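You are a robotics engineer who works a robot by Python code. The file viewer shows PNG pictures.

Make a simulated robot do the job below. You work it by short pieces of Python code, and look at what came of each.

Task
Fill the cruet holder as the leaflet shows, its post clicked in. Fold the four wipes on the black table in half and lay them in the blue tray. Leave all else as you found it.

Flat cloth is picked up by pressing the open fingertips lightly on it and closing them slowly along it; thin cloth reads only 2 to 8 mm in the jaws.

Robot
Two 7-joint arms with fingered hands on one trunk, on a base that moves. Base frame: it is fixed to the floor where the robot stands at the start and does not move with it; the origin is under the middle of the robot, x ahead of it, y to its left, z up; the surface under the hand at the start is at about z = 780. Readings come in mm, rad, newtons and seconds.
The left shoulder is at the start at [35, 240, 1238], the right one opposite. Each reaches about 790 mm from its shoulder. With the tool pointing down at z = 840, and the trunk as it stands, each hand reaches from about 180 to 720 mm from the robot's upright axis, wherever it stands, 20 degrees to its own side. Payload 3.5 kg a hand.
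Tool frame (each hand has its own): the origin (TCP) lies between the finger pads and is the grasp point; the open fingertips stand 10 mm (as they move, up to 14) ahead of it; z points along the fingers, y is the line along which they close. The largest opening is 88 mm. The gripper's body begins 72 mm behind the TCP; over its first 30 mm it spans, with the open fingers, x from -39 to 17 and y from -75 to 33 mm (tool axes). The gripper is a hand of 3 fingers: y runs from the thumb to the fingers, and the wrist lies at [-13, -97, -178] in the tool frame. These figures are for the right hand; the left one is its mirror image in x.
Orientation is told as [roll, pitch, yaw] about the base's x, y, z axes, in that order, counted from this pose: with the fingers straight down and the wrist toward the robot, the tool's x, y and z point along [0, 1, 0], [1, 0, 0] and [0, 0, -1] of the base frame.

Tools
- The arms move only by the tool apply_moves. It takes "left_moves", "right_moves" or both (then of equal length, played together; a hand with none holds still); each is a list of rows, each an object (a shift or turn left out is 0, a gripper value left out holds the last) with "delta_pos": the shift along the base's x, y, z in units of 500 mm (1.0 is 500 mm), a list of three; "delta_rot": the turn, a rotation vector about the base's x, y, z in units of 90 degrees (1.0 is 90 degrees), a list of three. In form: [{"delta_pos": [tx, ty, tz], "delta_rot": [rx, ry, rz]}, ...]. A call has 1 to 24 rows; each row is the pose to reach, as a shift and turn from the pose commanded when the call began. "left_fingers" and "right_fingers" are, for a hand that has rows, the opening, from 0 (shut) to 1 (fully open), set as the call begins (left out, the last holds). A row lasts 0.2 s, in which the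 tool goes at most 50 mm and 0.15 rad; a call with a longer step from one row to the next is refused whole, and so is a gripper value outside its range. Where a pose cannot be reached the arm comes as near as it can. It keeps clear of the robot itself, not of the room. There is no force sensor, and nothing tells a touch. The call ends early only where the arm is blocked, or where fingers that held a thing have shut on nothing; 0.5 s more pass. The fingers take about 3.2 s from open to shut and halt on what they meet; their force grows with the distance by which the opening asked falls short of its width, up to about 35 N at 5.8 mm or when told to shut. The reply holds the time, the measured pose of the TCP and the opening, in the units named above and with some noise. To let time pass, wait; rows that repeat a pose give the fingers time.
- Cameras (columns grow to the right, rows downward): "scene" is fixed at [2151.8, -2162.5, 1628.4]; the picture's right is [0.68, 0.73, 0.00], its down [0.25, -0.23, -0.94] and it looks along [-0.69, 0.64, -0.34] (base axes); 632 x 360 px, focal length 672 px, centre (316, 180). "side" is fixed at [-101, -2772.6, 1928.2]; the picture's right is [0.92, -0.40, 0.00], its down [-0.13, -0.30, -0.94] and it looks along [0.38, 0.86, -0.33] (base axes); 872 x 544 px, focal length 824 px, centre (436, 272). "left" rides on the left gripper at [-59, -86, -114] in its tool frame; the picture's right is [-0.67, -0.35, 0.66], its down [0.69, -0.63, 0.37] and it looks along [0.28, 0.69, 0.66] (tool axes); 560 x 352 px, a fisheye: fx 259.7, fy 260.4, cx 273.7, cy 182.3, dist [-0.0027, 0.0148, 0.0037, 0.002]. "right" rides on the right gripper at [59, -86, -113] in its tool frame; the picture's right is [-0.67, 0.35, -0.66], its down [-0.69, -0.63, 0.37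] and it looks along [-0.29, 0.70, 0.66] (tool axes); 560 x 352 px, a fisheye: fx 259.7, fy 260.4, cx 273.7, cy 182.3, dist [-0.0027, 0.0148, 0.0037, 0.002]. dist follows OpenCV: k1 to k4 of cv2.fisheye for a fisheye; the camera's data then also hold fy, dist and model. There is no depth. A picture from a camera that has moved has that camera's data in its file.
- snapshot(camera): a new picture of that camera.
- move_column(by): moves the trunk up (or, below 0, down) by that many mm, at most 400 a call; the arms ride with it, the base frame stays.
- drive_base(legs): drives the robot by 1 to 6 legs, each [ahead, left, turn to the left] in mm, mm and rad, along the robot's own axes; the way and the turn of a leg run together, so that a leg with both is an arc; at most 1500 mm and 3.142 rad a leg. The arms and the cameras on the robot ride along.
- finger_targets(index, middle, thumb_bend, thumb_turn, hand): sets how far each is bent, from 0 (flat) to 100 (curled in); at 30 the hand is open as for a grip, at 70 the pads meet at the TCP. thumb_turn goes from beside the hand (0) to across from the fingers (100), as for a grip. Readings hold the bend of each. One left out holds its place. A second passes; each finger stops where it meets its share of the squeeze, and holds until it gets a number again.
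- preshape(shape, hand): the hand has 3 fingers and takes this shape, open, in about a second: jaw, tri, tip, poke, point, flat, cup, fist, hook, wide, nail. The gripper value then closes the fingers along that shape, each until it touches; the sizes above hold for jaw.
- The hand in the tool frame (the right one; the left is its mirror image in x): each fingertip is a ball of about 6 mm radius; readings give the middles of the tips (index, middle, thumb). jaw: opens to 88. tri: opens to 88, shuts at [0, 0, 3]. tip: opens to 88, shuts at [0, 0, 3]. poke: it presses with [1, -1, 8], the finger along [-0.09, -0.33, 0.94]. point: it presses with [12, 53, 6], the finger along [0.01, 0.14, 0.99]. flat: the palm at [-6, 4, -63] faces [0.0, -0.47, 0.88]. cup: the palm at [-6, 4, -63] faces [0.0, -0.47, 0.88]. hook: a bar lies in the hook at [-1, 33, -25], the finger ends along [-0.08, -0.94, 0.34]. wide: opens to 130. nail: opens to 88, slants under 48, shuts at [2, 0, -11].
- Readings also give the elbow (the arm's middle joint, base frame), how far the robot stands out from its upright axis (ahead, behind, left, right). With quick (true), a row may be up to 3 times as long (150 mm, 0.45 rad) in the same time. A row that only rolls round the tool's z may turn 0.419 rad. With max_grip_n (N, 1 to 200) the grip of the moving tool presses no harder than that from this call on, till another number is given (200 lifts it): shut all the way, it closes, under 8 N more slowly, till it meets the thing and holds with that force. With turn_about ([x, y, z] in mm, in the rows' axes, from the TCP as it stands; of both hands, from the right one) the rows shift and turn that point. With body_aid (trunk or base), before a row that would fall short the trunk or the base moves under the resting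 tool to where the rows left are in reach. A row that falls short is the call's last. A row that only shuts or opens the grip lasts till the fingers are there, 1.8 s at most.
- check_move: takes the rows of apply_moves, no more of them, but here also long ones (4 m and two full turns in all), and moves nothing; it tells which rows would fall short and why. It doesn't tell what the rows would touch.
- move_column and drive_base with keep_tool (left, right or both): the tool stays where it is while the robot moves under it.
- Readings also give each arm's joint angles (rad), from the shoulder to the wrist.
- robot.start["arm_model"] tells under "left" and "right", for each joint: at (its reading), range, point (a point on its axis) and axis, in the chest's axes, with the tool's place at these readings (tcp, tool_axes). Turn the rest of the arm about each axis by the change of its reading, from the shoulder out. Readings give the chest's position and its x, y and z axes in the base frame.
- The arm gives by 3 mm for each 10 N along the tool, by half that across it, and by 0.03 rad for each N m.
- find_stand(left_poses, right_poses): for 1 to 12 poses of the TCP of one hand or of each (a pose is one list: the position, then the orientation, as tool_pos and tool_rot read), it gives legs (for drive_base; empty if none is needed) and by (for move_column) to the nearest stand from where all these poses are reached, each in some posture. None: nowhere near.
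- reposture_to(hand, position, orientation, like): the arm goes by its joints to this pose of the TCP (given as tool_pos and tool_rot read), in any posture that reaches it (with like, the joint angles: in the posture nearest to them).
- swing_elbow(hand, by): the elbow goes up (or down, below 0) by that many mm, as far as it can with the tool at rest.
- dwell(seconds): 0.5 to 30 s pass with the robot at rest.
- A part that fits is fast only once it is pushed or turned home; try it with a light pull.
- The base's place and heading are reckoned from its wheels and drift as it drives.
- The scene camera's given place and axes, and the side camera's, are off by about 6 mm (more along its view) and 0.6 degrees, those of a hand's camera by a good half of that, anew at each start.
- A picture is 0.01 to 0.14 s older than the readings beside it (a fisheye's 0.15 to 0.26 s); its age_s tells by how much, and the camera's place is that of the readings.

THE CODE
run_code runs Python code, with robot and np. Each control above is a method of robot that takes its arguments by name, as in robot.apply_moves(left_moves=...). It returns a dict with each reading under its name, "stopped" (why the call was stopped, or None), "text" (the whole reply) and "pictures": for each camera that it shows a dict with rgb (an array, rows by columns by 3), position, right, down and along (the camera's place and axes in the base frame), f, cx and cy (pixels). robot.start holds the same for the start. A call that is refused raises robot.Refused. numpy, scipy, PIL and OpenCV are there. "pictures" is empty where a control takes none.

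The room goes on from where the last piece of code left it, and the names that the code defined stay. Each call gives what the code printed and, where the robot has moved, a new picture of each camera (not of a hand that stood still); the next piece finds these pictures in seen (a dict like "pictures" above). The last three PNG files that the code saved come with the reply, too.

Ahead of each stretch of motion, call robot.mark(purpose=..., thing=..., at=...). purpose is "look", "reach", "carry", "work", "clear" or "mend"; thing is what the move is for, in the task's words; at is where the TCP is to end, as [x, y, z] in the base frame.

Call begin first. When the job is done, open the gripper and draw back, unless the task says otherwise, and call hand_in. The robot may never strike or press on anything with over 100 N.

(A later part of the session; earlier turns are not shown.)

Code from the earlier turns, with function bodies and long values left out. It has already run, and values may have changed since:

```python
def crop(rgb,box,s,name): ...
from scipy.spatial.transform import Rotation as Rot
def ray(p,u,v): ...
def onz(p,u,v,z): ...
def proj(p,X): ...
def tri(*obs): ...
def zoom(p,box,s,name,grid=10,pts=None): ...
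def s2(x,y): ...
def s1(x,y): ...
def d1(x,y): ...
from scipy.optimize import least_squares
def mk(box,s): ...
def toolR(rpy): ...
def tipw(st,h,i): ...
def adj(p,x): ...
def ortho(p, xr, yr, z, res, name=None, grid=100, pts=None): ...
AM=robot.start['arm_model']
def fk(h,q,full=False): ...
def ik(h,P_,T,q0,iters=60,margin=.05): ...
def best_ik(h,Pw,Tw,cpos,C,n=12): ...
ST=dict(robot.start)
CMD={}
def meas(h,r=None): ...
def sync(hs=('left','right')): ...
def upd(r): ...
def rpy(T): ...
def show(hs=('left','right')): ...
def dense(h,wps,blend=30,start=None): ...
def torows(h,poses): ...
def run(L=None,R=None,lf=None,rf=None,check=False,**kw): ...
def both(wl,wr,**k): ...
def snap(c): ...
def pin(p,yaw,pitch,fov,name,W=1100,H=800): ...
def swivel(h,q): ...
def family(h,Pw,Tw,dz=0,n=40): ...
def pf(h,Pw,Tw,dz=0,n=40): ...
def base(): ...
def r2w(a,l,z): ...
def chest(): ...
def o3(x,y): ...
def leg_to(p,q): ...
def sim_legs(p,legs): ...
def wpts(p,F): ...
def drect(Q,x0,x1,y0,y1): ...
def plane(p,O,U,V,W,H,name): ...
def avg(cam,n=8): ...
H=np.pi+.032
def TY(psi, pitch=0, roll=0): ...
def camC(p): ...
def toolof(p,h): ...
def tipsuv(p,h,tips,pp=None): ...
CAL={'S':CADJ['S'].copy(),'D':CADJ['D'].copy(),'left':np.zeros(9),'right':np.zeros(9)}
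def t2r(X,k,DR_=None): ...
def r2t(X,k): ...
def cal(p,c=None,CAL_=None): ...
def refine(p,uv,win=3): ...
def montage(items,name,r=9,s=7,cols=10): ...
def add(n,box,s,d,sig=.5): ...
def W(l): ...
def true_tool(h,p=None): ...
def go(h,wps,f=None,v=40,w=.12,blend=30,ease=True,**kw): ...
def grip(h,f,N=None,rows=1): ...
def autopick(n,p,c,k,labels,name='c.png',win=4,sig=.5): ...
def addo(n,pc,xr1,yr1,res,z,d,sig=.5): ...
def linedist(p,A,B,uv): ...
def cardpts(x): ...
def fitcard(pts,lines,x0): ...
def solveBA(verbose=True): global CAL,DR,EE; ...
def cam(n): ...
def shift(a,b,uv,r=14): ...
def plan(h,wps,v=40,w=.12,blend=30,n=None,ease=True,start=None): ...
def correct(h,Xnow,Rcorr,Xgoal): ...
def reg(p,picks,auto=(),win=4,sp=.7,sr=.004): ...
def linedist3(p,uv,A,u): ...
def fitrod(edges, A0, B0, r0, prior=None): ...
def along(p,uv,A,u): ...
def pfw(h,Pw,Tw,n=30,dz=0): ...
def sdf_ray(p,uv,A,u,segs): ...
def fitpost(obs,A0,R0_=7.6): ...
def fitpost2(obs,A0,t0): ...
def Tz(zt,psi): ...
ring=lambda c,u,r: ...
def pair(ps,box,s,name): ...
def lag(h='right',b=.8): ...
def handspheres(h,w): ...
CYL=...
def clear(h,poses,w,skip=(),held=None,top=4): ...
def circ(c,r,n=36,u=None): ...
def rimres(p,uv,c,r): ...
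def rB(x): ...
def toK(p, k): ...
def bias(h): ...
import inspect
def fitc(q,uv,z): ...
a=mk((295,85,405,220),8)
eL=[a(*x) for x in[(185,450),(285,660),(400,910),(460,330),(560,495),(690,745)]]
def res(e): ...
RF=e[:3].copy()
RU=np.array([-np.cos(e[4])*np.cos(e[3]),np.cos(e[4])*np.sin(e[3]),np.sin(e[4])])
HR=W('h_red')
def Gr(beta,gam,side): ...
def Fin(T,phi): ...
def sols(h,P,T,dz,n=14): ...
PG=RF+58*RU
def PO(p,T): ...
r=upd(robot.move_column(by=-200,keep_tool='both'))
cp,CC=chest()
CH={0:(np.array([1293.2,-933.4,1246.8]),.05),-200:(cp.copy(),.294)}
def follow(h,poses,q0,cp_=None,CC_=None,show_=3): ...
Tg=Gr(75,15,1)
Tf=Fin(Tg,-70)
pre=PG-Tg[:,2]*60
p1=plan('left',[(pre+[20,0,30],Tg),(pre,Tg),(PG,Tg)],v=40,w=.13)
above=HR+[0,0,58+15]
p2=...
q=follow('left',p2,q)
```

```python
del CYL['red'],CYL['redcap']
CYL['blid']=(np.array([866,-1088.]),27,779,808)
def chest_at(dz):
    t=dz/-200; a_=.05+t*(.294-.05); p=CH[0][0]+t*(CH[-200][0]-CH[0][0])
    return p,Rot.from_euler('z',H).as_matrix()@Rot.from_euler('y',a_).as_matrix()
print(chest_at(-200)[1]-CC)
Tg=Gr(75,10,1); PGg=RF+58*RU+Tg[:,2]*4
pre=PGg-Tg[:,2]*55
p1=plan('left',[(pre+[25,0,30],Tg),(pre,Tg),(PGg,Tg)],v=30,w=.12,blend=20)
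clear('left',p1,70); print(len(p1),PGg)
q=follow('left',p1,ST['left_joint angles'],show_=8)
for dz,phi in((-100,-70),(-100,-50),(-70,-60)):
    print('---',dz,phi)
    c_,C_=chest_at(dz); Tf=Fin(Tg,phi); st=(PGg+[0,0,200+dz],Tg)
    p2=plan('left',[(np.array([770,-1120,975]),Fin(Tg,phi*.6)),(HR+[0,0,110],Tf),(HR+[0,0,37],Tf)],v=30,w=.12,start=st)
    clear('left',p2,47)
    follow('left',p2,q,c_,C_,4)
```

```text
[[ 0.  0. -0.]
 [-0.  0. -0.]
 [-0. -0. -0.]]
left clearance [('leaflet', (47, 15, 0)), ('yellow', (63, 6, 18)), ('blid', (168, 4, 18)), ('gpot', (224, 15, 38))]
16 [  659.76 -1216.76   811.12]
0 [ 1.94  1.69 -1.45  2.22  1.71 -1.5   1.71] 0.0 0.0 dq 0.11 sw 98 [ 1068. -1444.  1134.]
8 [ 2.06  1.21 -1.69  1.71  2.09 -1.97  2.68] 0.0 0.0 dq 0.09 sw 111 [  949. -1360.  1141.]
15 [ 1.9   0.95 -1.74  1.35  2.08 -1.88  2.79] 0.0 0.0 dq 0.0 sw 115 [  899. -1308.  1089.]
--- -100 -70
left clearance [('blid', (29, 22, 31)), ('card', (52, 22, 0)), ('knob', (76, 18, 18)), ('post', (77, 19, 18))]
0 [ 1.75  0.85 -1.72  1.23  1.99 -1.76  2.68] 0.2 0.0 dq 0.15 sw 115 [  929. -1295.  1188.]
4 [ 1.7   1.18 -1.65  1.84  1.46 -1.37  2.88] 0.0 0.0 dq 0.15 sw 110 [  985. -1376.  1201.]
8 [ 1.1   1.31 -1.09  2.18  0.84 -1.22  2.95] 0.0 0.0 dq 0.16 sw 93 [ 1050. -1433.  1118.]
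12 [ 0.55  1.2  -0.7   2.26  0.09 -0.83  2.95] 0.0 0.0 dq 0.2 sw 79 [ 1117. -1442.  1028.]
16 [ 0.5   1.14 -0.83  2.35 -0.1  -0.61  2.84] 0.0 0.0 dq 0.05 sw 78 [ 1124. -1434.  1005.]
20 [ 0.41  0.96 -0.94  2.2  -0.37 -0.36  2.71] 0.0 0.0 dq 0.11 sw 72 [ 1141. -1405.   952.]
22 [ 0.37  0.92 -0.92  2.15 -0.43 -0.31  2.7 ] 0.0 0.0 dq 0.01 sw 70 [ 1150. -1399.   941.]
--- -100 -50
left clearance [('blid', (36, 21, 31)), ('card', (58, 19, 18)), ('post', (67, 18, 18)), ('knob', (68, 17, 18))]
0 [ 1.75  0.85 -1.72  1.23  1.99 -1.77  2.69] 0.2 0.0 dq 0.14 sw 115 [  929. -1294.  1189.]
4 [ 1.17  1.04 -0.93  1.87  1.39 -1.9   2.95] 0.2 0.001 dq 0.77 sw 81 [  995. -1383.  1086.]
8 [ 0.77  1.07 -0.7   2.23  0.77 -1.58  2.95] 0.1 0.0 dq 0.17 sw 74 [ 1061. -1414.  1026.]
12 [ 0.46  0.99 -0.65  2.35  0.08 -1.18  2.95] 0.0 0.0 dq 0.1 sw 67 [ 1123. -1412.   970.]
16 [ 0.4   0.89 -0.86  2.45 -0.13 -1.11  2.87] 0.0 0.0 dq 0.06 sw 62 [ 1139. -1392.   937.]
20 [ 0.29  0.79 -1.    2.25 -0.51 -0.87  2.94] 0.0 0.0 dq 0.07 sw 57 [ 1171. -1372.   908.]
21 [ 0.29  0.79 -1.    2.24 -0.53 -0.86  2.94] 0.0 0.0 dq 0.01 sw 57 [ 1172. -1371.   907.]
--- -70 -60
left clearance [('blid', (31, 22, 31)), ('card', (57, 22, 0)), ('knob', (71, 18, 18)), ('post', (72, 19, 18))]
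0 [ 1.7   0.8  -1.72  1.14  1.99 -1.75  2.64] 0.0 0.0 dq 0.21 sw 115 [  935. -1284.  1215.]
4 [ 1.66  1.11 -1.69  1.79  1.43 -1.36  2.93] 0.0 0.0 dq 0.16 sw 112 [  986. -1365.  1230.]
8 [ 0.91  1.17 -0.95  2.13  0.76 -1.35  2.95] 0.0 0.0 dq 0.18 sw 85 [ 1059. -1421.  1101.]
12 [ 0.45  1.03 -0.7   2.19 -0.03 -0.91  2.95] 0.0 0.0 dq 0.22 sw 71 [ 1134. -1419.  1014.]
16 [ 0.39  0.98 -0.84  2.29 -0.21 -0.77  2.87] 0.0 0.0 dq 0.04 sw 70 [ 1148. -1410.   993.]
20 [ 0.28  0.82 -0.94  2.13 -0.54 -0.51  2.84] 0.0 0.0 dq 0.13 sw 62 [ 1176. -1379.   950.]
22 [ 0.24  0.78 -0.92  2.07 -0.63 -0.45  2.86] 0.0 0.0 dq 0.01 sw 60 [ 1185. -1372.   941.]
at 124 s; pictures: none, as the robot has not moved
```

```python
for beta,gam in((65,-10),(70,-10)):
  Tg=Gr(beta,gam,-1); PGg=RF+62*RU+Tg[:,2]*4
  pre=PGg-Tg[:,2]*55
  p1=plan('left',[(pre+[35,0,30],Tg),(pre,Tg),(PGg,Tg)],v=30,w=.12,blend=20)
  print('=====',beta,gam); clear('left',p1,70); print(len(p1),PGg)
  q=follow('left',p1,ST['left_joint angles'],show_=8)
  run(L=p1,check=True)
  for dz,phi in((-100,-20),(-100,-40),(-200,-40)):
    c_,C_=chest_at(dz); Tf=Fin(Tg,phi); st=(PGg+[0,0,max(200+dz,40)],Tg); print('---',dz,phi,Tf[:,2],Tf[:,1])
    p2=plan('left',[(np.array([770,-1120,975]),Fin(Tg,phi*.6)),(HR+[0,0,110],Tf),(HR+[0,0,41],Tf)],v=30,w=.12,start=st)
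    clear('left',p2,47); Sp=handspheres('left',47); X=p2[-1][0]+Sp[:,:3]@Tf.T; print('cam',X[-1],'wrist',X[-2],'minz',(X[:,2]-Sp[:,3]).min())
    follow('left',p2,q,c_,C_,6)
```

```text
===== 65 -10
left clearance [('leaflet', (49, 20, 9)), ('yellow', (82, 15, 0)), ('blid', (179, 15, 0)), ('gpot', (246, 17, 14))]
21 [  656.44 -1217.76   812.06]
0 [ 1.92  1.73 -1.44  2.22  1.71 -1.38  1.5 ] 0.0 0.0 dq 0.1 sw 97 [ 1078. -1448.  1133.]
8 [ 1.78  1.49 -1.38  1.69  2.34 -1.26  0.1 ] 0.0 0.0 dq 0.14 sw 95 [ 1012. -1425.  1110.]
16 [ 1.73  0.89 -1.23  0.76  2.81 -2.11 -0.55] 0.0 0.0 dq 0.2 sw 87 [  893. -1305.  1053.]
20 [ 1.63  0.81 -1.23  0.64  2.72 -2.01 -0.73] 0.0 0.0 dq 0.01 sw 88 [  888. -1293.  1018.]
every row is in reach
left fingertips at the last pose, as now bent (base frame): [[664.0, -1189.0, 805.0], [649.0, -1189.0, 801.0], [656.0, -1249.0, 814.0]]
--- -100 -20 [-0.87  0.24 -0.42] [0.26 0.96 0.  ]
left clearance [('card', (31, 21, 9)), ('knob', (41, 18, 14)), ('post', (48, 18, 11)), ('blid', (57, 21, 18))]
cam [  995.97 -1118.95   852.13] wrist [ 1014.44 -1127.1    944.19] minz 825.1314744695892
0 [ 1.58  0.56 -1.24  0.2   2.71 -2.05 -0.95] 2.7 0.006 dq 0.44 sw -107 [  907. -1227.  1127.]
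6 [ 1.25  1.28 -1.08  1.75  2.06 -0.89 -1.02] 0.0 0.0 dq 0.15 sw 91 [ 1029. -1420.  1137.]
12 [ 0.73  1.32 -0.76  2.26  0.85 -0.39 -0.62] 0.0 0.0 dq 0.11 sw 86 [ 1098. -1451.  1079.]
18 [ 0.25  0.64 -0.57  2.43  0.84 -0.93 -1.01] 0.0 0.0 dq 0.07 sw 43 [ 1174. -1342.   885.]
21 [ 0.18  0.64 -0.63  2.32  0.78 -0.75 -1.16] 0.0 0.0 dq 0.01 sw 43 [ 1195. -1342.   882.]
--- -100 -40 [-0.74  0.52 -0.42] [0.58 0.82 0.  ]
left clearance [('card', (39, 19, 9)), ('knob', (51, 18, 11)), ('post', (55, 19, 10)), ('blid', (57, 21, 20))]
cam [  946.31 -1147.69   852.13] wrist [  960.88 -1161.66   944.19] minz 825.1314744695892
0 [ 1.58  0.56 -1.25  0.2   2.73 -2.06 -0.95] 3.5 0.008 dq 0.44 sw 89 [  907. -1228.  1126.]
6 [ 1.21  1.25 -1.02  1.67  2.25 -1.   -1.22] 0.0 0.0 dq 0.14 sw 88 [ 1026. -1417.  1126.]
12 [ 0.74  1.34 -0.73  2.12  2.01 -0.38 -1.83] 0.0 0.0 dq 0.06 sw 86 [ 1099. -1452.  1084.]
18 [ 0.75  1.13 -1.01  2.3   1.34 -0.32 -1.46] 0.0 0.0 dq 0.06 sw 83 [ 1076. -1423.  1027.]
21 [ 0.74  1.09 -1.14  2.2   1.4  -0.2  -1.68] 0.1 0.001 dq 0.02 sw 86 [ 1075. -1416.  1014.]
--- -200 -40 [-0.74  0.52 -0.42] [0.58 0.82 0.  ]
left clearance [('card', (39, 19, 9)), ('knob', (51, 18, 11)), ('post', (55, 19, 10)), ('blid', (57, 21, 20))]
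cam [  946.31 -1147.69   852.13] wrist [  960.88 -1161.66   944.19] minz 825.1314744695892
0 [ 1.67  0.94 -1.2   0.86  2.72 -1.97 -0.66] 0.0 0.0 dq 0.22 sw 87 [  903. -1322.  1041.]
6 [ 1.35  1.41 -0.85  1.83  2.32 -1.15 -1.  ] 0.0 0.0 dq 0.12 sw 83 [ 1012. -1434.  1048.]
12 [ 0.92  1.62 -0.52  2.31  2.11 -0.42 -1.54] 0.0 0.0 dq 0.06 sw 88 [ 1086. -1466.  1053.]
16 [ 0.66  0.56 -0.    2.46  1.85 -1.6  -0.96] 10.4 0.022 dq 0.38 sw 30 [ 1043. -1319.   795.]
17 [ 0.64  0.37 -0.    2.46  1.89 -1.81 -0.94] 18.1 0.038 dq 0.21 sw 21 [ 1046. -1267.   768.]
18 [ 0.55  0.18 -0.    2.46  1.88 -1.96 -1.  ] 19.8 0.04 dq 0.18 sw 12 [ 1077. -1219.   743.]
19 [ 0.43  0.08 -0.    2.46  1.84 -2.02 -1.12] 14.1 0.027 dq 0.12 sw 6 [ 1117. -1193.   729.]
20 [ 0.37  0.03 -0.    2.46  1.82 -2.04 -1.18] 10.0 0.019 dq 0.06 sw 3 [ 1137. -1180.   725.]
21 [ 0.36  0.02 -0.    2.46  1.81 -2.05 -1.2 ] 9.2 0.018 dq 0.01 sw 2 [ 1140. -1178.   725.]
===== 70 -10
left clearance [('leaflet', (48, 20, 9)), ('yellow', (78, 14, 0)), ('blid', (176, 15, 0)), ('gpot', (248, 17, 14))]
21 [  656.09 -1217.75   812.  ]
0 [ 1.92  1.73 -1.44  2.22  1.71 -1.39  1.5 ] 0.0 0.0 dq 0.1 sw 97 [ 1078. -1448.  1133.]
8 [ 1.78  1.52 -1.38  1.75  2.28 -1.21  0.1 ] 0.0 0.0 dq 0.14 sw 95 [ 1019. -1428.  1112.]
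16 [ 1.75  1.   -1.34  0.96  2.78 -1.89 -0.66] 0.1 0.0 dq 0.16 sw 93 [  908. -1331.  1066.]
20 [ 1.64  0.92 -1.33  0.83  2.7  -1.81 -0.82] 0.0 0.0 dq 0.01 sw 94 [  900. -1318.  1030.]
every row is in reach
left fingertips at the last pose, as now bent (base frame): [[663.0, -1189.0, 804.0], [649.0, -1189.0, 801.0], [655.0, -1249.0, 814.0]]
--- -100 -20 [-0.91  0.25 -0.34] [0.26 0.96 0.  ]
left clearance [('card', (31, 19, 9)), ('knob', (43, 18, 14)), ('post', (48, 19, 11)), ('blid', (57, 21, 18))]
cam [  995.05 -1118.7    840.31] wrist [ 1021.18 -1128.94   930.28] minz 813.3092424489165
0 [ 1.55  0.75 -1.33  0.58  2.69 -1.81 -0.96] 0.1 0.0 dq 0.24 sw 94 [  922. -1283.  1133.]
6 [ 1.29  1.33 -1.19  1.81  2.   -0.72 -1.09] 0.0 0.0 dq 0.16 sw 95 [ 1036. -1425.  1150.]
12 [ 0.66  1.3  -0.72  2.27  0.65 -0.35 -0.56] 0.0 0.0 dq 0.08 sw 84 [ 1107. -1450.  1064.]
18 [ 0.33  0.81 -0.74  2.43  0.53 -0.69 -0.82] 0.0 0.0 dq 0.08 sw 56 [ 1153. -1378.   918.]
21 [ 0.27  0.78 -0.79  2.31  0.43 -0.52 -0.92] 0.0 0.0 dq 0.01 sw 55 [ 1171. -1373.   909.]
--- -100 -40 [-0.77  0.54 -0.34] [0.58 0.82 0.  ]
left clearance [('card', (40, 21, 9)), ('knob', (52, 18, 11)), ('blid', (52, 21, 38)), ('post', (56, 21, 9))]
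cam [  945.53 -1147.13   840.31] wrist [  966.58 -1165.7    930.28] minz 813.3092424489164
0 [ 1.55  0.74 -1.33  0.56  2.71 -1.82 -0.97] 0.1 0.0 dq 0.26 sw 94 [  922. -1281.  1132.]
6 [ 1.22  1.3  -1.09  1.72  2.23 -0.84 -1.33] 0.0 0.0 dq 0.14 sw 92 [ 1035. -1424.  1136.]
12 [ 0.69  1.33 -0.72  2.12  2.12 -0.29 -2.06] 0.0 0.0 dq 0.05 sw 86 [ 1105. -1453.  1077.]
18 [ 1.18  1.22 -1.58  2.3   1.79  0.2  -2.16] 0.0 0.0 dq 0.07 sw 105 [ 1030. -1417.  1102.]
21 [ 1.02  1.14 -1.53  2.19  1.49  0.18 -1.96] 0.2 0.001 dq 0.02 sw 101 [ 1038. -1412.  1060.]
--- -200 -40 [-0.77  0.54 -0.34] [0.58 0.82 0.  ]
left clearance [('card', (40, 21, 9)), ('knob', (52, 18, 11)), ('blid', (52, 21, 38)), ('post', (56, 21, 9))]
cam [  945.53 -1147.13   840.31] wrist [  966.58 -1165.7    930.28] minz 813.3092424489164
0 [ 1.69  1.02 -1.31  1.    2.7  -1.78 -0.77] 0.1 0.0 dq 0.17 sw 92 [  915. -1341.  1054.]
6 [ 1.43  1.49 -1.01  1.89  2.31 -0.95 -1.14] 0.0 0.0 dq 0.13 sw 89 [ 1025. -1439.  1069.]
12 [ 0.99  1.69 -0.67  2.34  2.29 -0.23 -1.89] 0.0 0.0 dq 0.06 sw 93 [ 1093. -1466.  1070.]
15 [ 0.59  0.75 -0.    2.46  1.78 -1.29 -1.13] 4.2 0.009 dq 1.15 sw 39 [ 1064. -1368.   819.]
16 [ 0.59  0.56 -0.    2.46  1.81 -1.48 -1.12] 13.4 0.028 dq 0.19 sw 30 [ 1061. -1324.   788.]
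17 [ 0.58  0.37 -0.    2.46  1.84 -1.68 -1.12] 20.8 0.043 dq 0.2 sw 21 [ 1066. -1271.   760.]
18 [ 0.48  0.18 -0.    2.46  1.83 -1.84 -1.19] 21.4 0.043 dq 0.18 sw 11 [ 1098. -1222.   737.]
19 [ 0.36  0.08 -0.    2.46  1.8  -1.9  -1.31] 14.3 0.028 dq 0.12 sw 5 [ 1138. -1194.   726.]
20 [ 0.3   0.02 -0.    2.46  1.79 -1.93 -1.36] 9.6 0.018 dq 0.06 sw 2 [ 1157. -1181.   723.]
21 [ 0.29  0.02 -0.    2.46  1.78 -1.93 -1.37] 8.6 0.017 dq 0.01 sw 1 [ 1160. -1178.   723.]
at 124 s; pictures: scene, side
```

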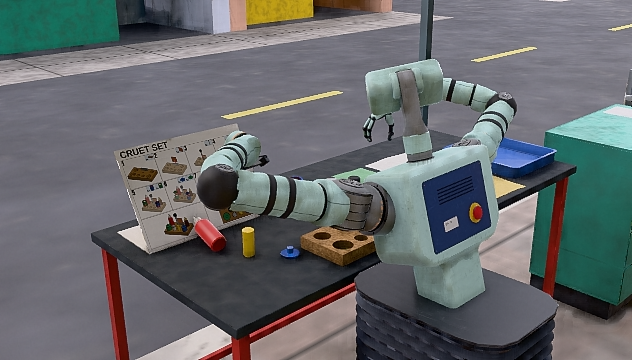

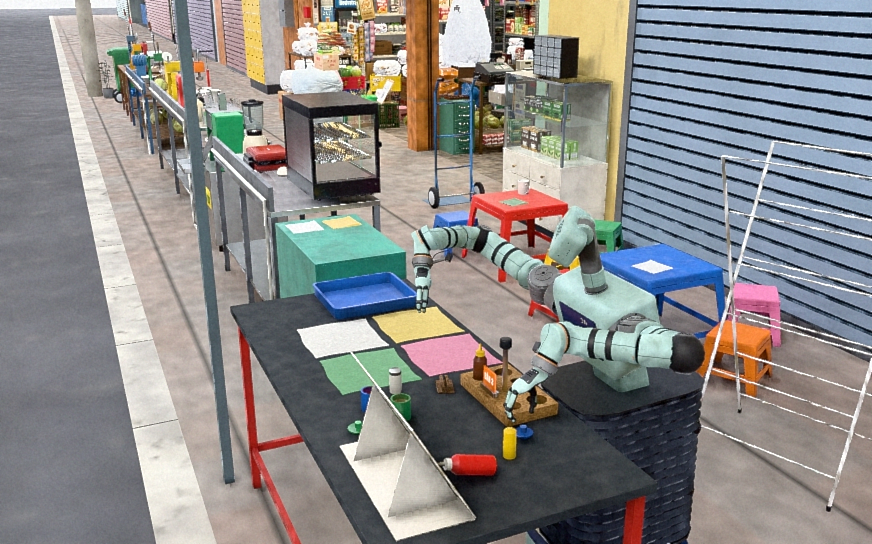

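```python
Tg=Gr(66,-8,-1); PGg=RF+61*RU+Tg[:,2]*4; pre=PGg-Tg[:,2]*60
p1=plan('left',[(pre+[30,0,40],Tg),(pre,Tg)],v=30,w=.135,blend=20)
clear('left',p1,70); print(len(p1))
run(L=p1,lf=.82); show(['left'])
L45=avg('left',4); ql=cal(L45)
zoom(ql,(240,110,460,330),5,'a.png',pts=proj(ql,np.r_[circ(RF,23.5,24,RU),circ(RF+100*RU,23.5,24,RU),circ(RF+127*RU,14,24,RU),[RF+151*RU]]))
```

```text
left clearance [('leaflet', (69, 16, 9)), ('yellow', (90, 8, 0)), ('blid', (183, 0, 18)), ('gpot', (249, 16, 14))]
17
left pos [646.1, -1208.4, 868.8] rot [-0.204, 0.136, 1.506] w 74.1 elb [885.0, -1278.0, 1033.0] q [1.672, 0.773, -0.956, 0.565, 2.676, -2.269, -0.55] | cmd [  645.84 -1209.     870.05]
t 128.5 base [1281.6, -934.1, -3.109] chest [1219.3, -935.2, 1034.2] stopped None
at 129 s; pictures: scene, left, side, a.png
```

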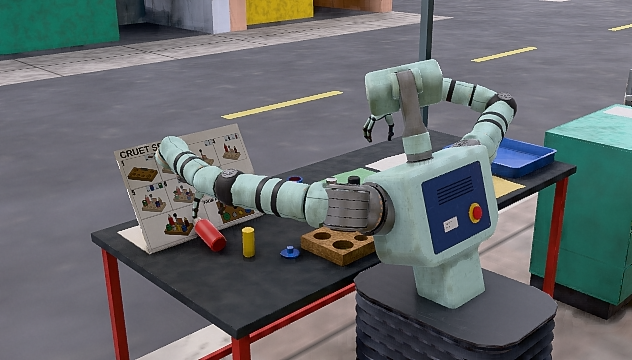

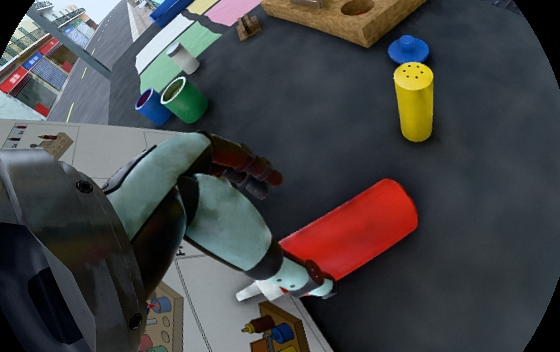

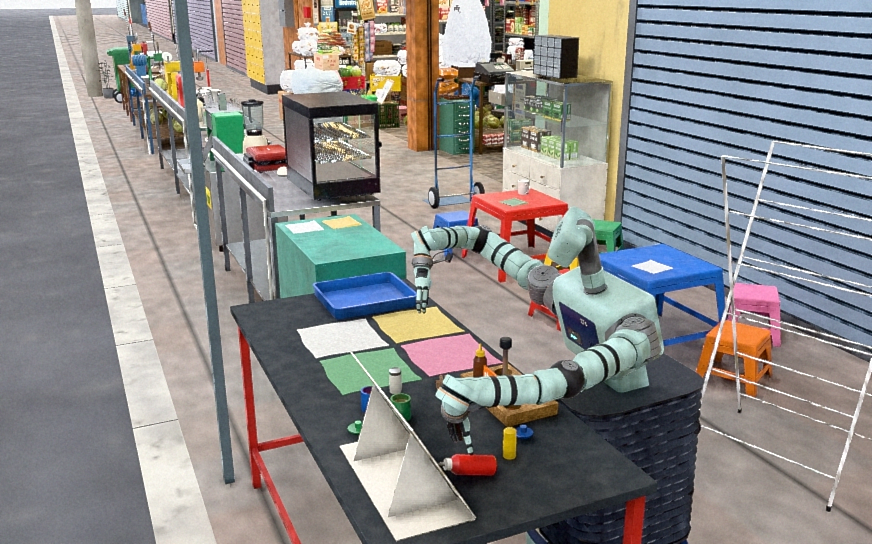

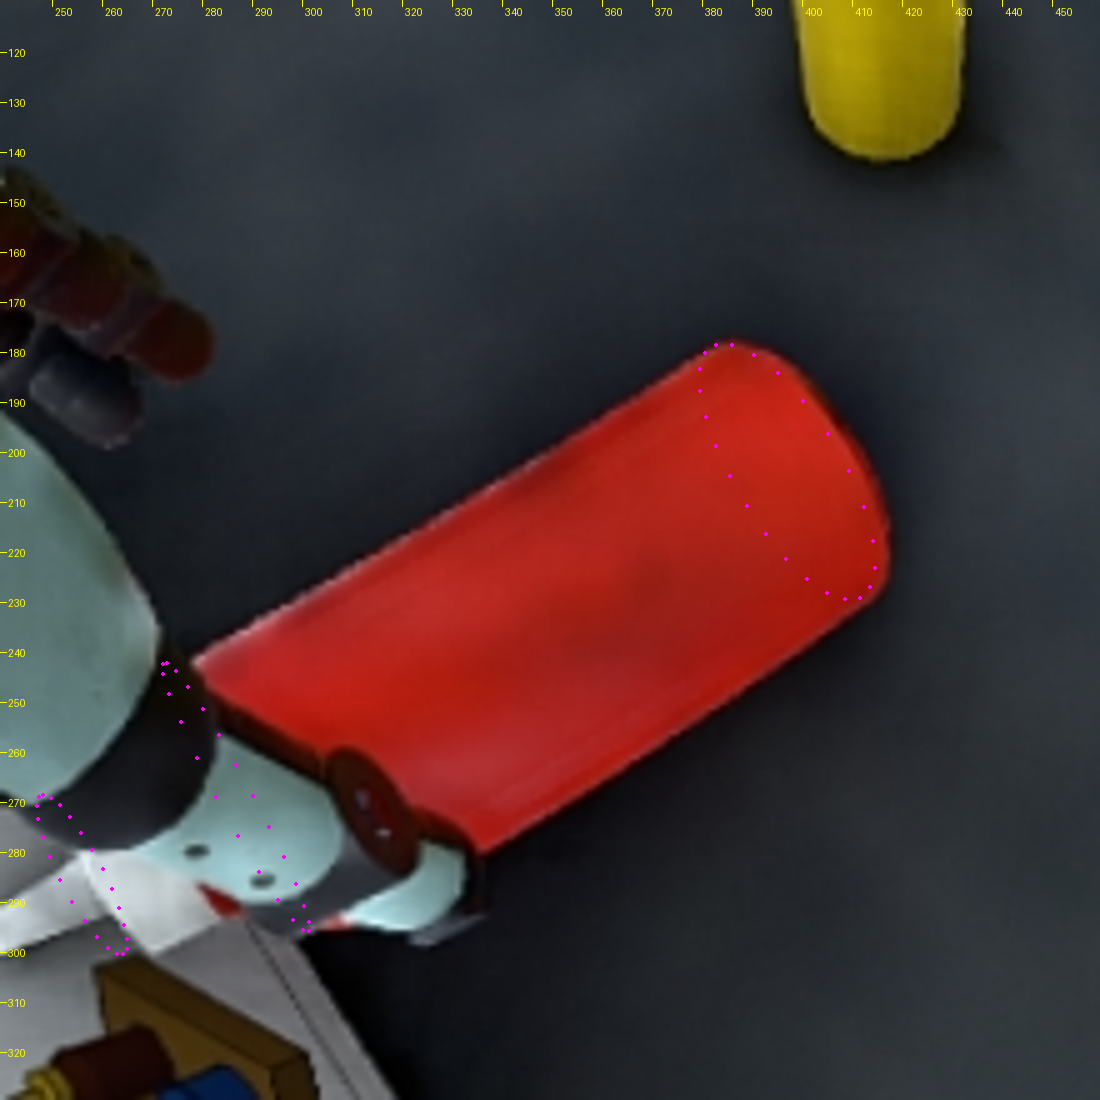

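```python
RF=RF-2.5*RU; PGg=RF+60*RU+Tg[:,2]*4+[0,0,1]
go('left',[(PGg,Tg)],v=20)
print('lag',lag('left',-.7))
grip('left',0,N=6); show(['left']); print(ST['left_fingertips'],ST['left_bend'])
L46=avg('left',4); ql=cal(L46)
zoom(ql,(200,90,440,330),4.5,'a.png',pts=proj(ql,np.r_[circ(RF,23.5,24,RU),circ(RF+100*RU,23.5,24,RU),circ(RF+127*RU,14,24,RU),[RF+151*RU]]))
```

```text
lag 0.1
left pos [661.0, -1218.7, 811.0] rot [-0.204, 0.136, 1.506] w 41.4 elb [900.0, -1305.0, 997.0] q [1.515, 0.827, -0.92, 0.731, 2.567, -2.117, -0.627] | cmd [  660.76 -1218.03   812.07]
t 132.7 base [1281.6, -934.1, -3.109] chest [1219.2, -935.4, 1034.2] stopped None
[[-5.2, 22.4, 3.5], [9.0, 19.9, 4.4], [0.3, -32.1, 3.7]] [56.0, 57.0, 47.0, 100.0]
at 133 s; pictures: scene, left, side, a.png
```

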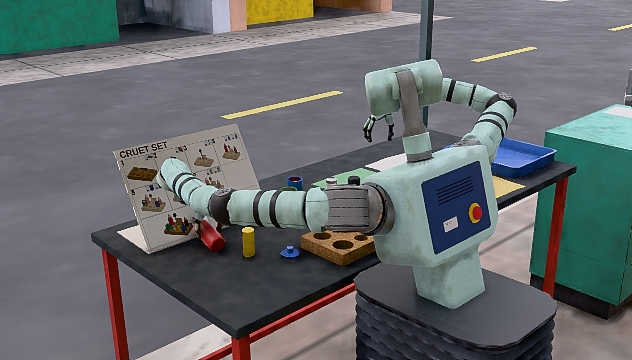

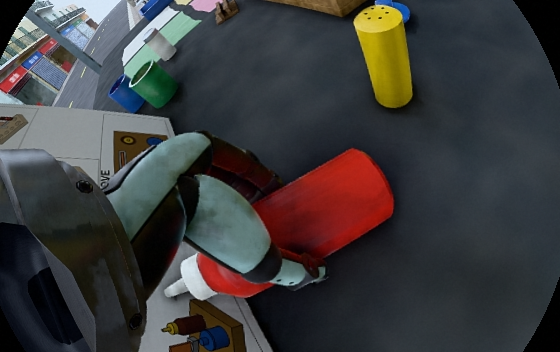

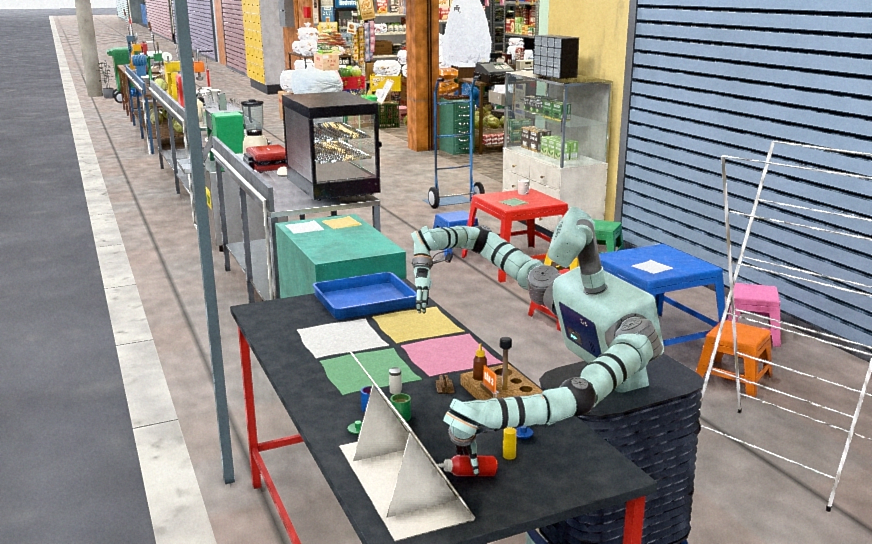

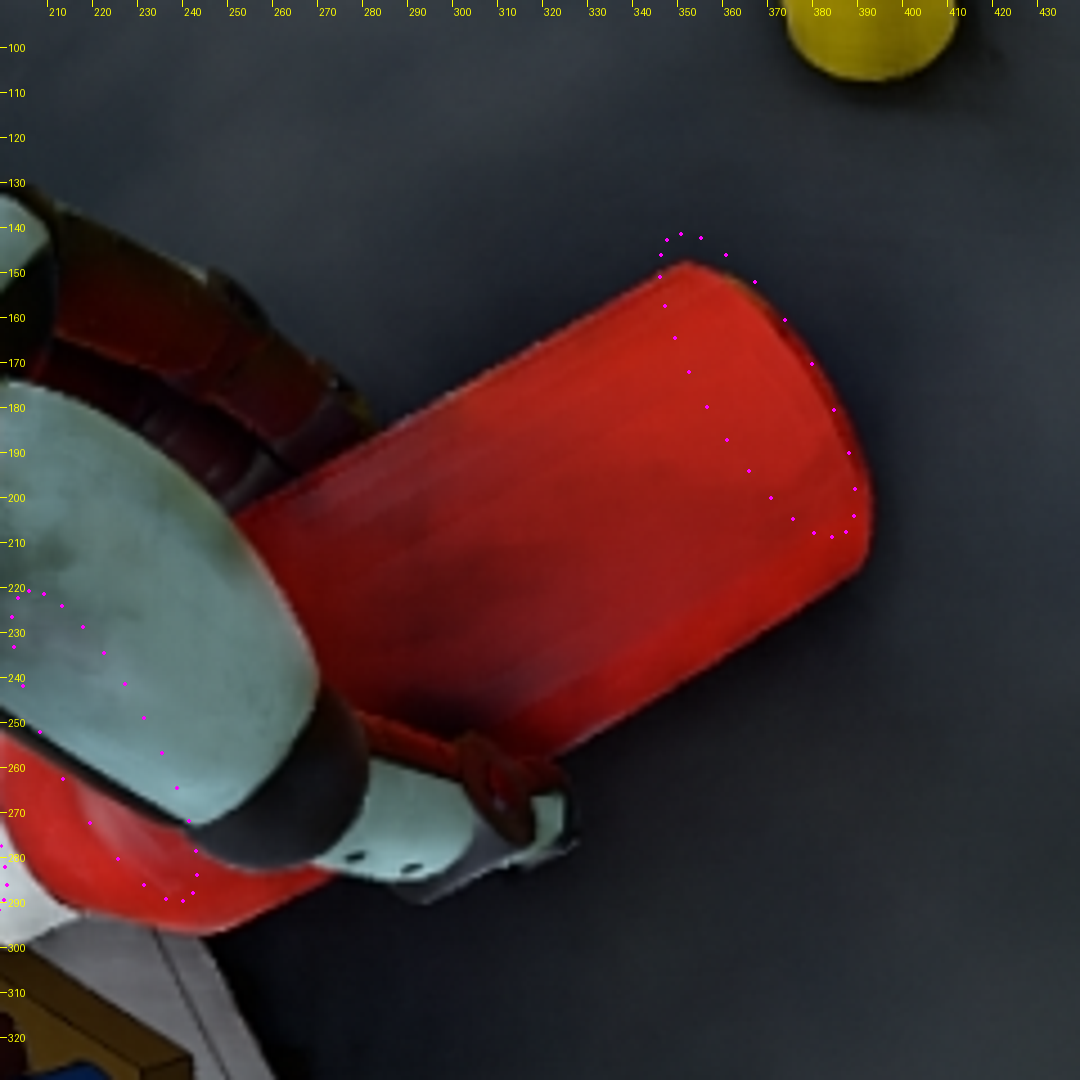

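```python
robot.mark(purpose='carry',thing='red bottle',at=[889.6,-992.5,856])
go('left',[(PGg+[12,0,25],Tg),(PGg+[50,0,70],Tg)],v=16,blend=15)
show(['left']); print(ST['left_fingertips'],ST['left_bend'])
L47=avg('left',4); pair([L46,L47],(150,120,420,320),2.2,'a.png')
```

```text
left pos [711.2, -1218.4, 881.9] rot [-0.202, 0.136, 1.508] w 41.2 elb [936.0, -1365.0, 1020.0] q [1.475, 1.066, -0.852, 1.183, 2.705, -2.149, -0.335] | cmd [  710.76 -1218.03   882.07]
t 134.6 base [1281.6, -934.1, -3.109] chest [1219.4, -935.6, 1034.3] stopped None
[[-4.6, 20.8, 3.1], [9.0, 19.9, 4.4], [0.3, -32.1, 3.7]] [56.0, 57.0, 47.0, 100.0]
at 135 s; pictures: scene, left, side, a.png
```

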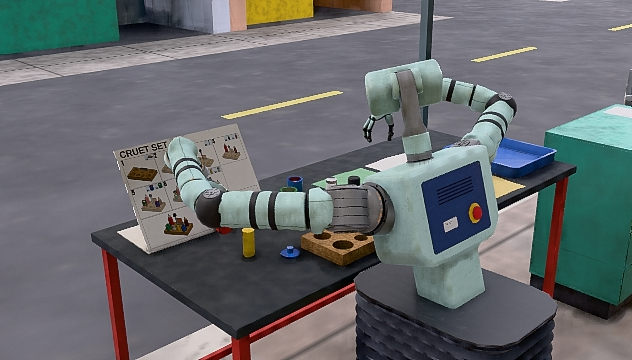

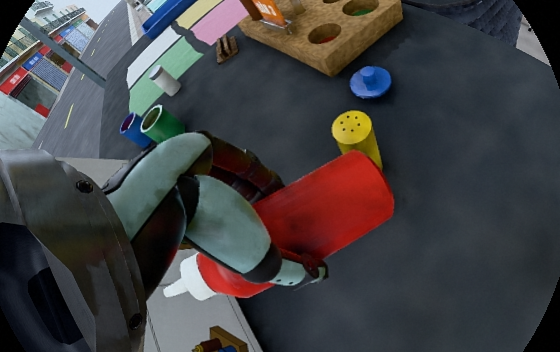

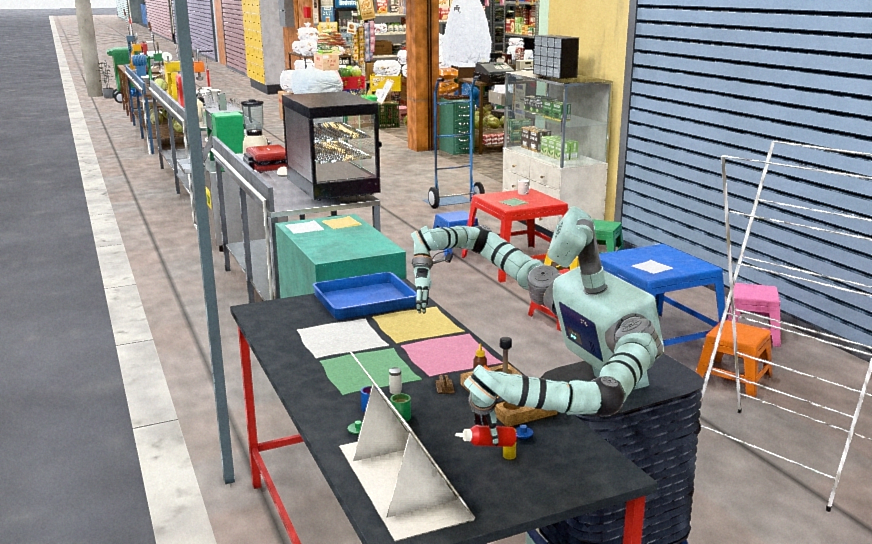

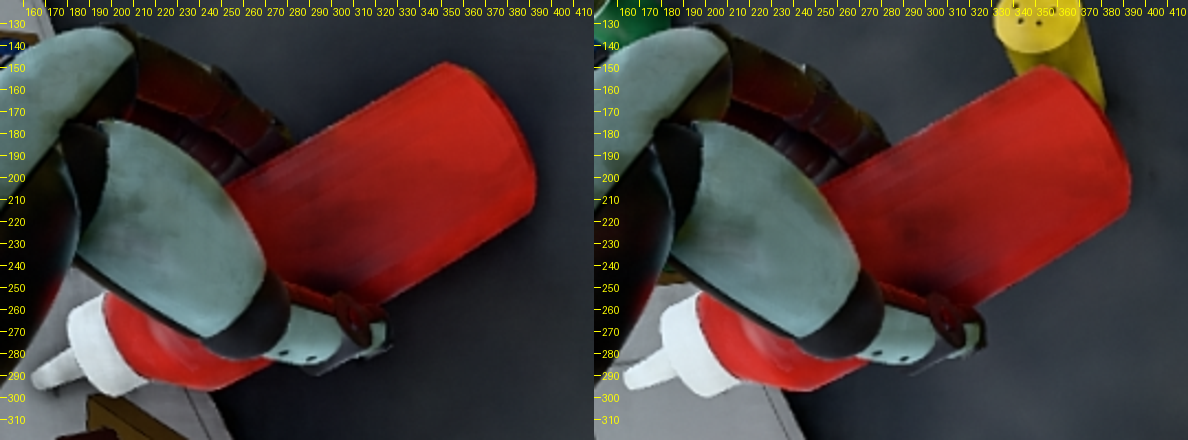

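```python
r=upd(robot.move_column(by=110,keep_tool='right')); print(r['stopped']); 
show(); print(chest(),ST['trunk travel left (down, up)'])
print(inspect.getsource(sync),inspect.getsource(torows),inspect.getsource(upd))
L48=avg('left',4); zoom(L48,(150,130,410,320),4.5,'a.png')
```

```text
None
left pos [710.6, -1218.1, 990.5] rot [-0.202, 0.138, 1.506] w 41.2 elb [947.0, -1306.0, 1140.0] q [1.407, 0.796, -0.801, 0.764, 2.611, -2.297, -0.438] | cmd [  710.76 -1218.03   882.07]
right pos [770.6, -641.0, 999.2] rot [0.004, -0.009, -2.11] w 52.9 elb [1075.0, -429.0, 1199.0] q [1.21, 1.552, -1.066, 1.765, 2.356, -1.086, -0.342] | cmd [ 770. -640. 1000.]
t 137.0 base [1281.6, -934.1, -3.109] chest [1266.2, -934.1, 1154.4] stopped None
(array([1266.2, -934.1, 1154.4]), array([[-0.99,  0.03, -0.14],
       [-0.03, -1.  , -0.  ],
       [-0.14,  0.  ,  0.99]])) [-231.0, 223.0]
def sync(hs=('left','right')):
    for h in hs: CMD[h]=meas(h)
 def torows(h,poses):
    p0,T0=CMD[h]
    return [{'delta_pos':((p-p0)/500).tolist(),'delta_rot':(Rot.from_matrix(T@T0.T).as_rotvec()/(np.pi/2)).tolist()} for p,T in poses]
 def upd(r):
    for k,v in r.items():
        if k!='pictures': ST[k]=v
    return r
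at 137 s; pictures: scene, left, side, a.png
```

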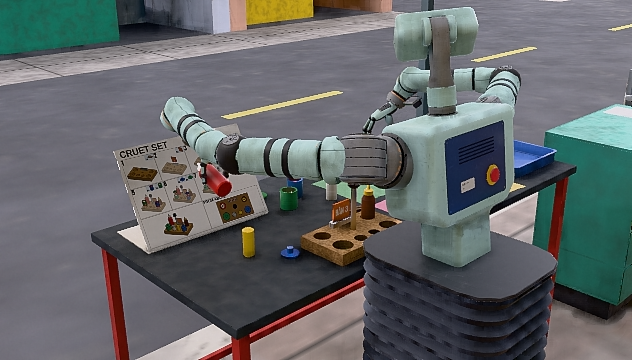

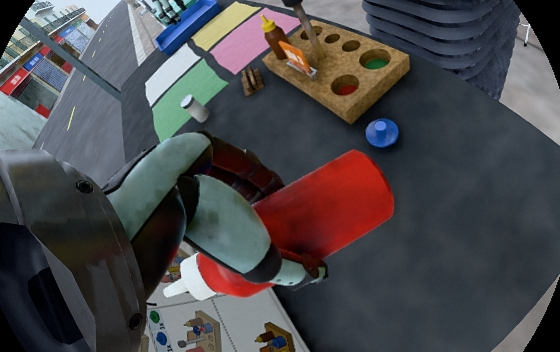

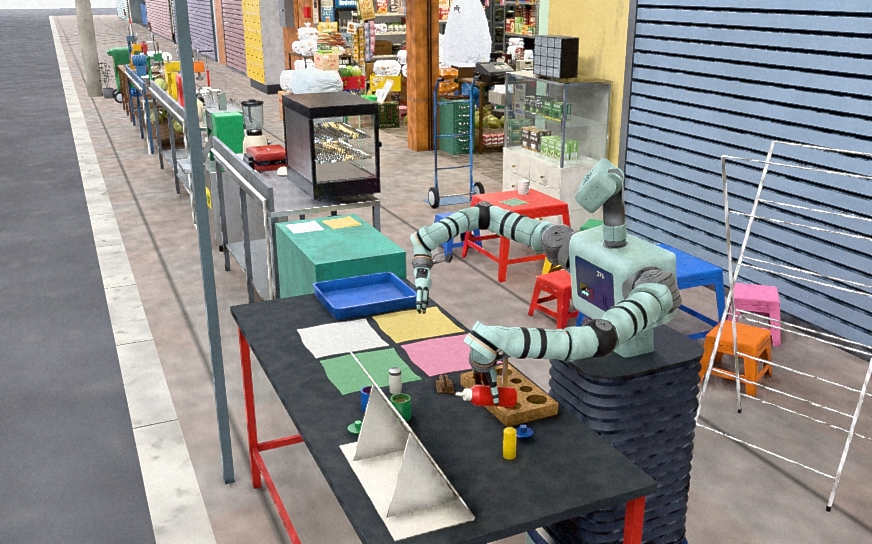

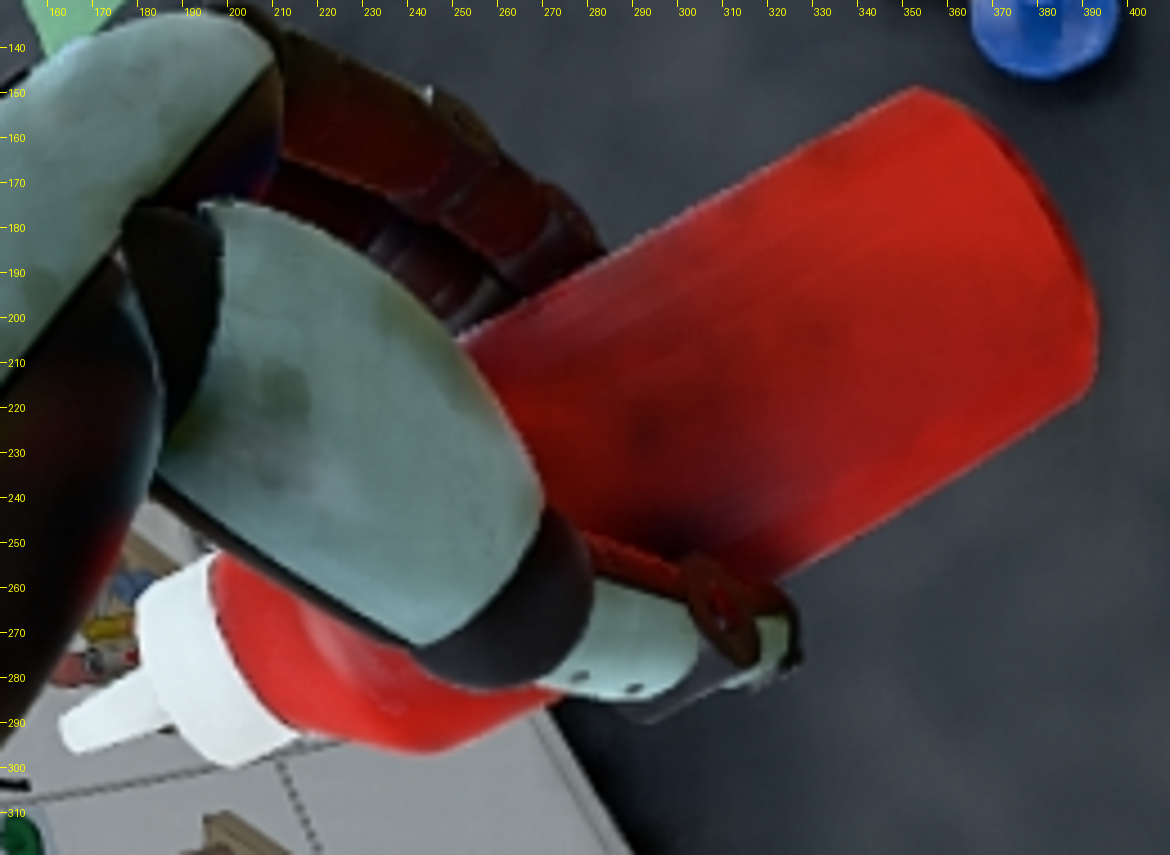

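```python
CH[-90]=(chest()[0],.14); cp,CC=chest()
CMD['left']=(CMD['left'][0]+[0,0,109.3],CMD['left'][1])
def toolcam(p):
    # calibrated camera in the (true) tool frame
    q=cal(p); h=p['cam']; o=p['tp']+CAL[h][6:9]; T=p['tR']; q['position']=T.T@(np.array(q['position'])-o)
    for n in('right','down','along'): q[n]=T.T@np.array(q[n])
    return q
qt=toolcam(L48); print(qt['position'])
a=mk((150,130,410,320),4.5)
eL=[a(*x) for x in[(470,333),(600,260),(750,178),(890,98),(1070,406),(940,486),(800,567),(540,708),(460,744)]]
rim=[a(*x) for x in[(985,125),(1050,200),(1090,280),(1098,340)]]
tip=a(68,733)
def fitbottle(qt,eL,rim,tip,e0,ymid=None,R0=23.5):
    def un(e): u=np.array([1,e[3],e[4]]); return u/np.linalg.norm(u)
    def res(e):
        F=e[:3];u=un(e);r_=e[5]
        o=[(abs(linedist3(qt,x,F,u))-r_)/.25 for x in eL]
        C=proj(qt,circ(F,r_-.5,360,u)); o+=[np.linalg.norm(C-x,axis=1).min()/.8 for x in rim]
        o+=list((proj(qt,F+u*150)-tip)/1.); o+=[(r_-R0)/.7]
        if ymid is not None: o+=[((F-u*F[0]/u[0])[1]-ymid)/.7]
        return np.array(o)
    s=least_squares(res,e0,diff_step=1e-3); print(s.x,np.round(s.fun,1)); return s.x[:3],un(s.x),s.x[5]
Ft,ut,rr_=fitbottle(qt,eL,rim,tip,[-55,-6,20,0.01,-.44,23.5],-5.9)
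print(Ft,ut,np.degrees(np.arccos(-ut[2])))
zoom(qt,(150,130,410,320),4.5,'a.png',pts=proj(qt,np.r_[circ(Ft,rr_,24,ut),circ(Ft+100*ut,rr_,24,ut),circ(Ft+127*ut,14,24,ut),[Ft+150*ut]]))
def upright(T,ut,phi=0):
    R_=Rot.align_vectors([[0,0,1.]],[T@ut])[0].as_matrix(); return Rot.from_euler('z',np.radians(phi)).as_matrix()@R_@T
for phi in(-20,-30,-40):
    Tf=upright(CMD['left'][1],ut,phi); Pf=HR+[0,0,12]-Tf@Ft
    p2=plan('left',[(np.array([800,-1100,985]),upright(CMD['left'][1],ut,phi*.7)),(Pf+[0,0,35],Tf),(Pf,Tf),(Pf-[0,0,33],Tf)],v=30,w=.11,blend=25)
    print('---',phi,Pf,Tf[:,2],len(p2)); clear('left',p2,42); follow('left',p2,ST['left_joint angles'],show_=5); run(L=p2,check=True)
```

```text
Traceback (most recent call last):
  File "code105", line 8, in <module>
    qt=toolcam(L48); print(qt['position'])
  File "code105", line 5, in toolcam
    q=cal(p); h=p['cam']; o=p['tp']+CAL[h][6:9]; T=p['tR']; q['position']=T.T@(np.array(q['position'])-o)
                            ~^^^^^^
KeyError: 'tp'
at 137 s; pictures: none, as the robot has not moved
```

```python
def toolcam(p):
    q=cal(p); h=p['cam']; o,T=true_tool(h,p); q['position']=T.T@(np.array(q['position'])-o)
    for n in('right','down','along'): q[n]=T.T@np.array(q[n])
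    return q
qt=toolcam(L48); print(qt['position'])
a=mk((150,130,410,320),4.5)
eL=[a(*x) for x in[(470,333),(600,260),(750,178),(890,98),(1070,406),(940,486),(800,567),(540,708),(460,744)]]
rim=[a(*x) for x in[(985,125),(1050,200),(1090,280),(1098,340)]]
tip=a(68,733)
def fitbottle(qt,eL,rim,tip,e0,ymid=None,R0=23.5):
    def un(e): u=np.array([1,e[3],e[4]]); return u/np.linalg.norm(u)
    def res(e):
        F=e[:3];u=un(e);r_=e[5]
        o=[(abs(linedist3(qt,x,F,u))-r_)/.25 for x in eL]
        C=proj(qt,circ(F,r_-.5,720,u)); o+=[np.linalg.norm(C-x,axis=1).min()/.8 for x in rim]
        o+=list((proj(qt,F+u*150)-tip)/1.); o+=[(r_-R0)/.7]
        if ymid is not None: o+=[((F-u*F[0]/u[0])[1]-ymid)/.7]
        return np.array(o)
    s=least_squares(res,e0,diff_step=1e-3); print(s.x,np.round(s.fun,1)); return s.x[:3],un(s.x),s.x[5]
Ft,ut,rr_=fitbottle(qt,eL,rim,tip,[-55,-6,20,0.01,-.44,23.5],-5.9)
print(Ft,ut,np.degrees(np.arccos(-ut[2])))
zoom(qt,(150,130,410,320),4.5,'a.png',pts=proj(qt,np.r_[circ(Ft,rr_,24,ut),circ(Ft+100*ut,rr_,24,ut),circ(Ft+127*ut,14,24,ut),[Ft+150*ut]]))
def upright(T,ut,phi=0):
    R_=Rot.align_vectors([[0,0,1.]],[T@ut])[0].as_matrix(); return Rot.from_euler('z',np.radians(phi)).as_matrix()@R_@T
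for phi in(-20,-30,-40):
    Tf=upright(CMD['left'][1],ut,phi); Pf=HR+[0,0,12]-Tf@Ft
    p2=plan('left',[(np.array([800,-1100,985]),upright(CMD['left'][1],ut,phi*.7)),(Pf+[0,0,35],Tf),(Pf,Tf),(Pf-[0,0,33],Tf)],v=30,w=.11,blend=25)
    print('---',phi,Pf,Tf[:,2],len(p2)); clear('left',p2,42); follow('left',p2,ST['left_joint angles'],show_=5); run(L=p2,check=True)
```

```text
[ -57.5   -88.62 -116.94]
[-53.46  -5.86  20.82   0.01  -0.43  23.78] [-0.1  0.4 -0.4  0.2  0.4 -0.3 -0.7  1.  -0.2  1.   0.7  1.   1.  -0.1  0.8  0.4  0.5]
[-53.46  -5.86  20.82] [ 0.92  0.01 -0.4 ] 66.67022520708278
--- -20 [ 889.35 -986.6   885.55] [-0.88  0.28 -0.4 ] 22
left clearance [('card', (28, 19, 9)), ('knob', (40, 18, 14)), ('post', (45, 21, 11)), ('blid', (59, 21, 19))]
0 [ 1.34  0.85 -0.76  0.93  2.54 -2.19 -0.46] 0.0 0.0 dq 0.17 sw 66 [  955. -1326.  1129.]
5 [ 0.9   0.99 -0.41  1.72  2.07 -1.61 -0.67] 0.0 0.0 dq 0.12 sw 60 [ 1032. -1394.  1060.]
10 [ 0.48  0.83 -0.16  2.15  1.59 -1.23 -1.  ] 0.0 0.0 dq 0.09 sw 48 [ 1108. -1387.   967.]
15 [ 0.23  0.56 -0.28  2.35  1.23 -1.08 -1.24] 0.0 0.0 dq 0.08 sw 36 [ 1176. -1327.   893.]
20 [ 0.05  0.44 -0.49  2.22  1.05 -0.84 -1.57] 0.0 0.0 dq 0.06 sw 29 [ 1236. -1292.   870.]
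21 [ 0.04  0.44 -0.5   2.21  1.05 -0.83 -1.58] 0.0 0.0 dq 0.01 sw 29 [ 1237. -1292.   870.]
every row is in reach
left fingertips at the last pose, as now bent (base frame): [[895.0, -966.0, 847.0], [889.0, -965.0, 859.0], [877.0, -1017.0, 851.0]]
--- -30 [ 890.38 -986.63  885.55] [-0.81  0.43 -0.4 ] 23
left clearance [('card', (33, 22, 9)), ('knob', (45, 18, 11)), ('post', (49, 22, 11)), ('blid', (58, 22, 20))]
0 [ 1.35  0.84 -0.76  0.91  2.56 -2.2  -0.46] 0.0 0.0 dq 0.14 sw 66 [  953. -1324.  1130.]
5 [ 0.93  0.98 -0.41  1.65  2.15 -1.68 -0.71] 0.0 0.0 dq 0.11 sw 59 [ 1026. -1390.  1062.]
10 [ 0.53  0.83 -0.14  2.05  1.79 -1.33 -1.09] 0.0 0.0 dq 0.09 sw 47 [ 1097. -1385.   973.]
15 [ 0.27  0.58 -0.16  2.25  1.56 -1.18 -1.44] 0.0 0.0 dq 0.05 sw 36 [ 1161. -1334.   900.]
20 [ 0.09  0.41 -0.38  2.2   1.4  -1.07 -1.74] 0.0 0.0 dq 0.13 sw 28 [ 1222. -1286.   868.]
22 [ 0.06  0.4  -0.39  2.15  1.42 -1.04 -1.81] 0.0 0.0 dq 0.01 sw 27 [ 1229. -1284.   866.]
every row is in reach
left fingertips at the last pose, as now bent (base frame): [[900.0, -968.0, 847.0], [893.0, -966.0, 859.0], [873.0, -1015.0, 851.0]]
--- -40 [ 891.39 -986.85  885.55] [-0.73  0.56 -0.4 ] 23
left clearance [('card', (38, 22, 9)), ('blid', (49, 22, 38)), ('knob', (50, 18, 10)), ('post', (52, 19, 9))]
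0 [ 1.35  0.84 -0.76  0.9   2.56 -2.21 -0.46] 0.0 0.0 dq 0.14 sw 66 [  953. -1323.  1130.]
5 [ 0.93  0.96 -0.41  1.61  2.21 -1.72 -0.76] 0.0 0.0 dq 0.1 sw 58 [ 1023. -1387.  1061.]
10 [ 0.55  0.81 -0.12  1.98  1.93 -1.42 -1.18] 0.0 0.0 dq 0.1 sw 45 [ 1090. -1381.   973.]
15 [ 0.31  0.56 -0.11  2.16  1.81 -1.31 -1.57] 0.0 0.0 dq 0.04 sw 34 [ 1149. -1330.   902.]
20 [ 0.14  0.39 -0.3   2.11  1.68 -1.28 -1.85] 0.0 0.0 dq 0.12 sw 27 [ 1204. -1282.   867.]
22 [ 0.12  0.37 -0.31  2.07  1.69 -1.27 -1.92] 0.0 0.0 dq 0.01 sw 26 [ 1211. -1277.   865.]
every row is in reach
left fingertips at the last pose, as now bent (base frame): [[904.0, -970.0, 847.0], [898.0, -967.0, 859.0], [869.0, -1011.0, 851.0]]
at 137 s; pictures: scene, side, a.png
```

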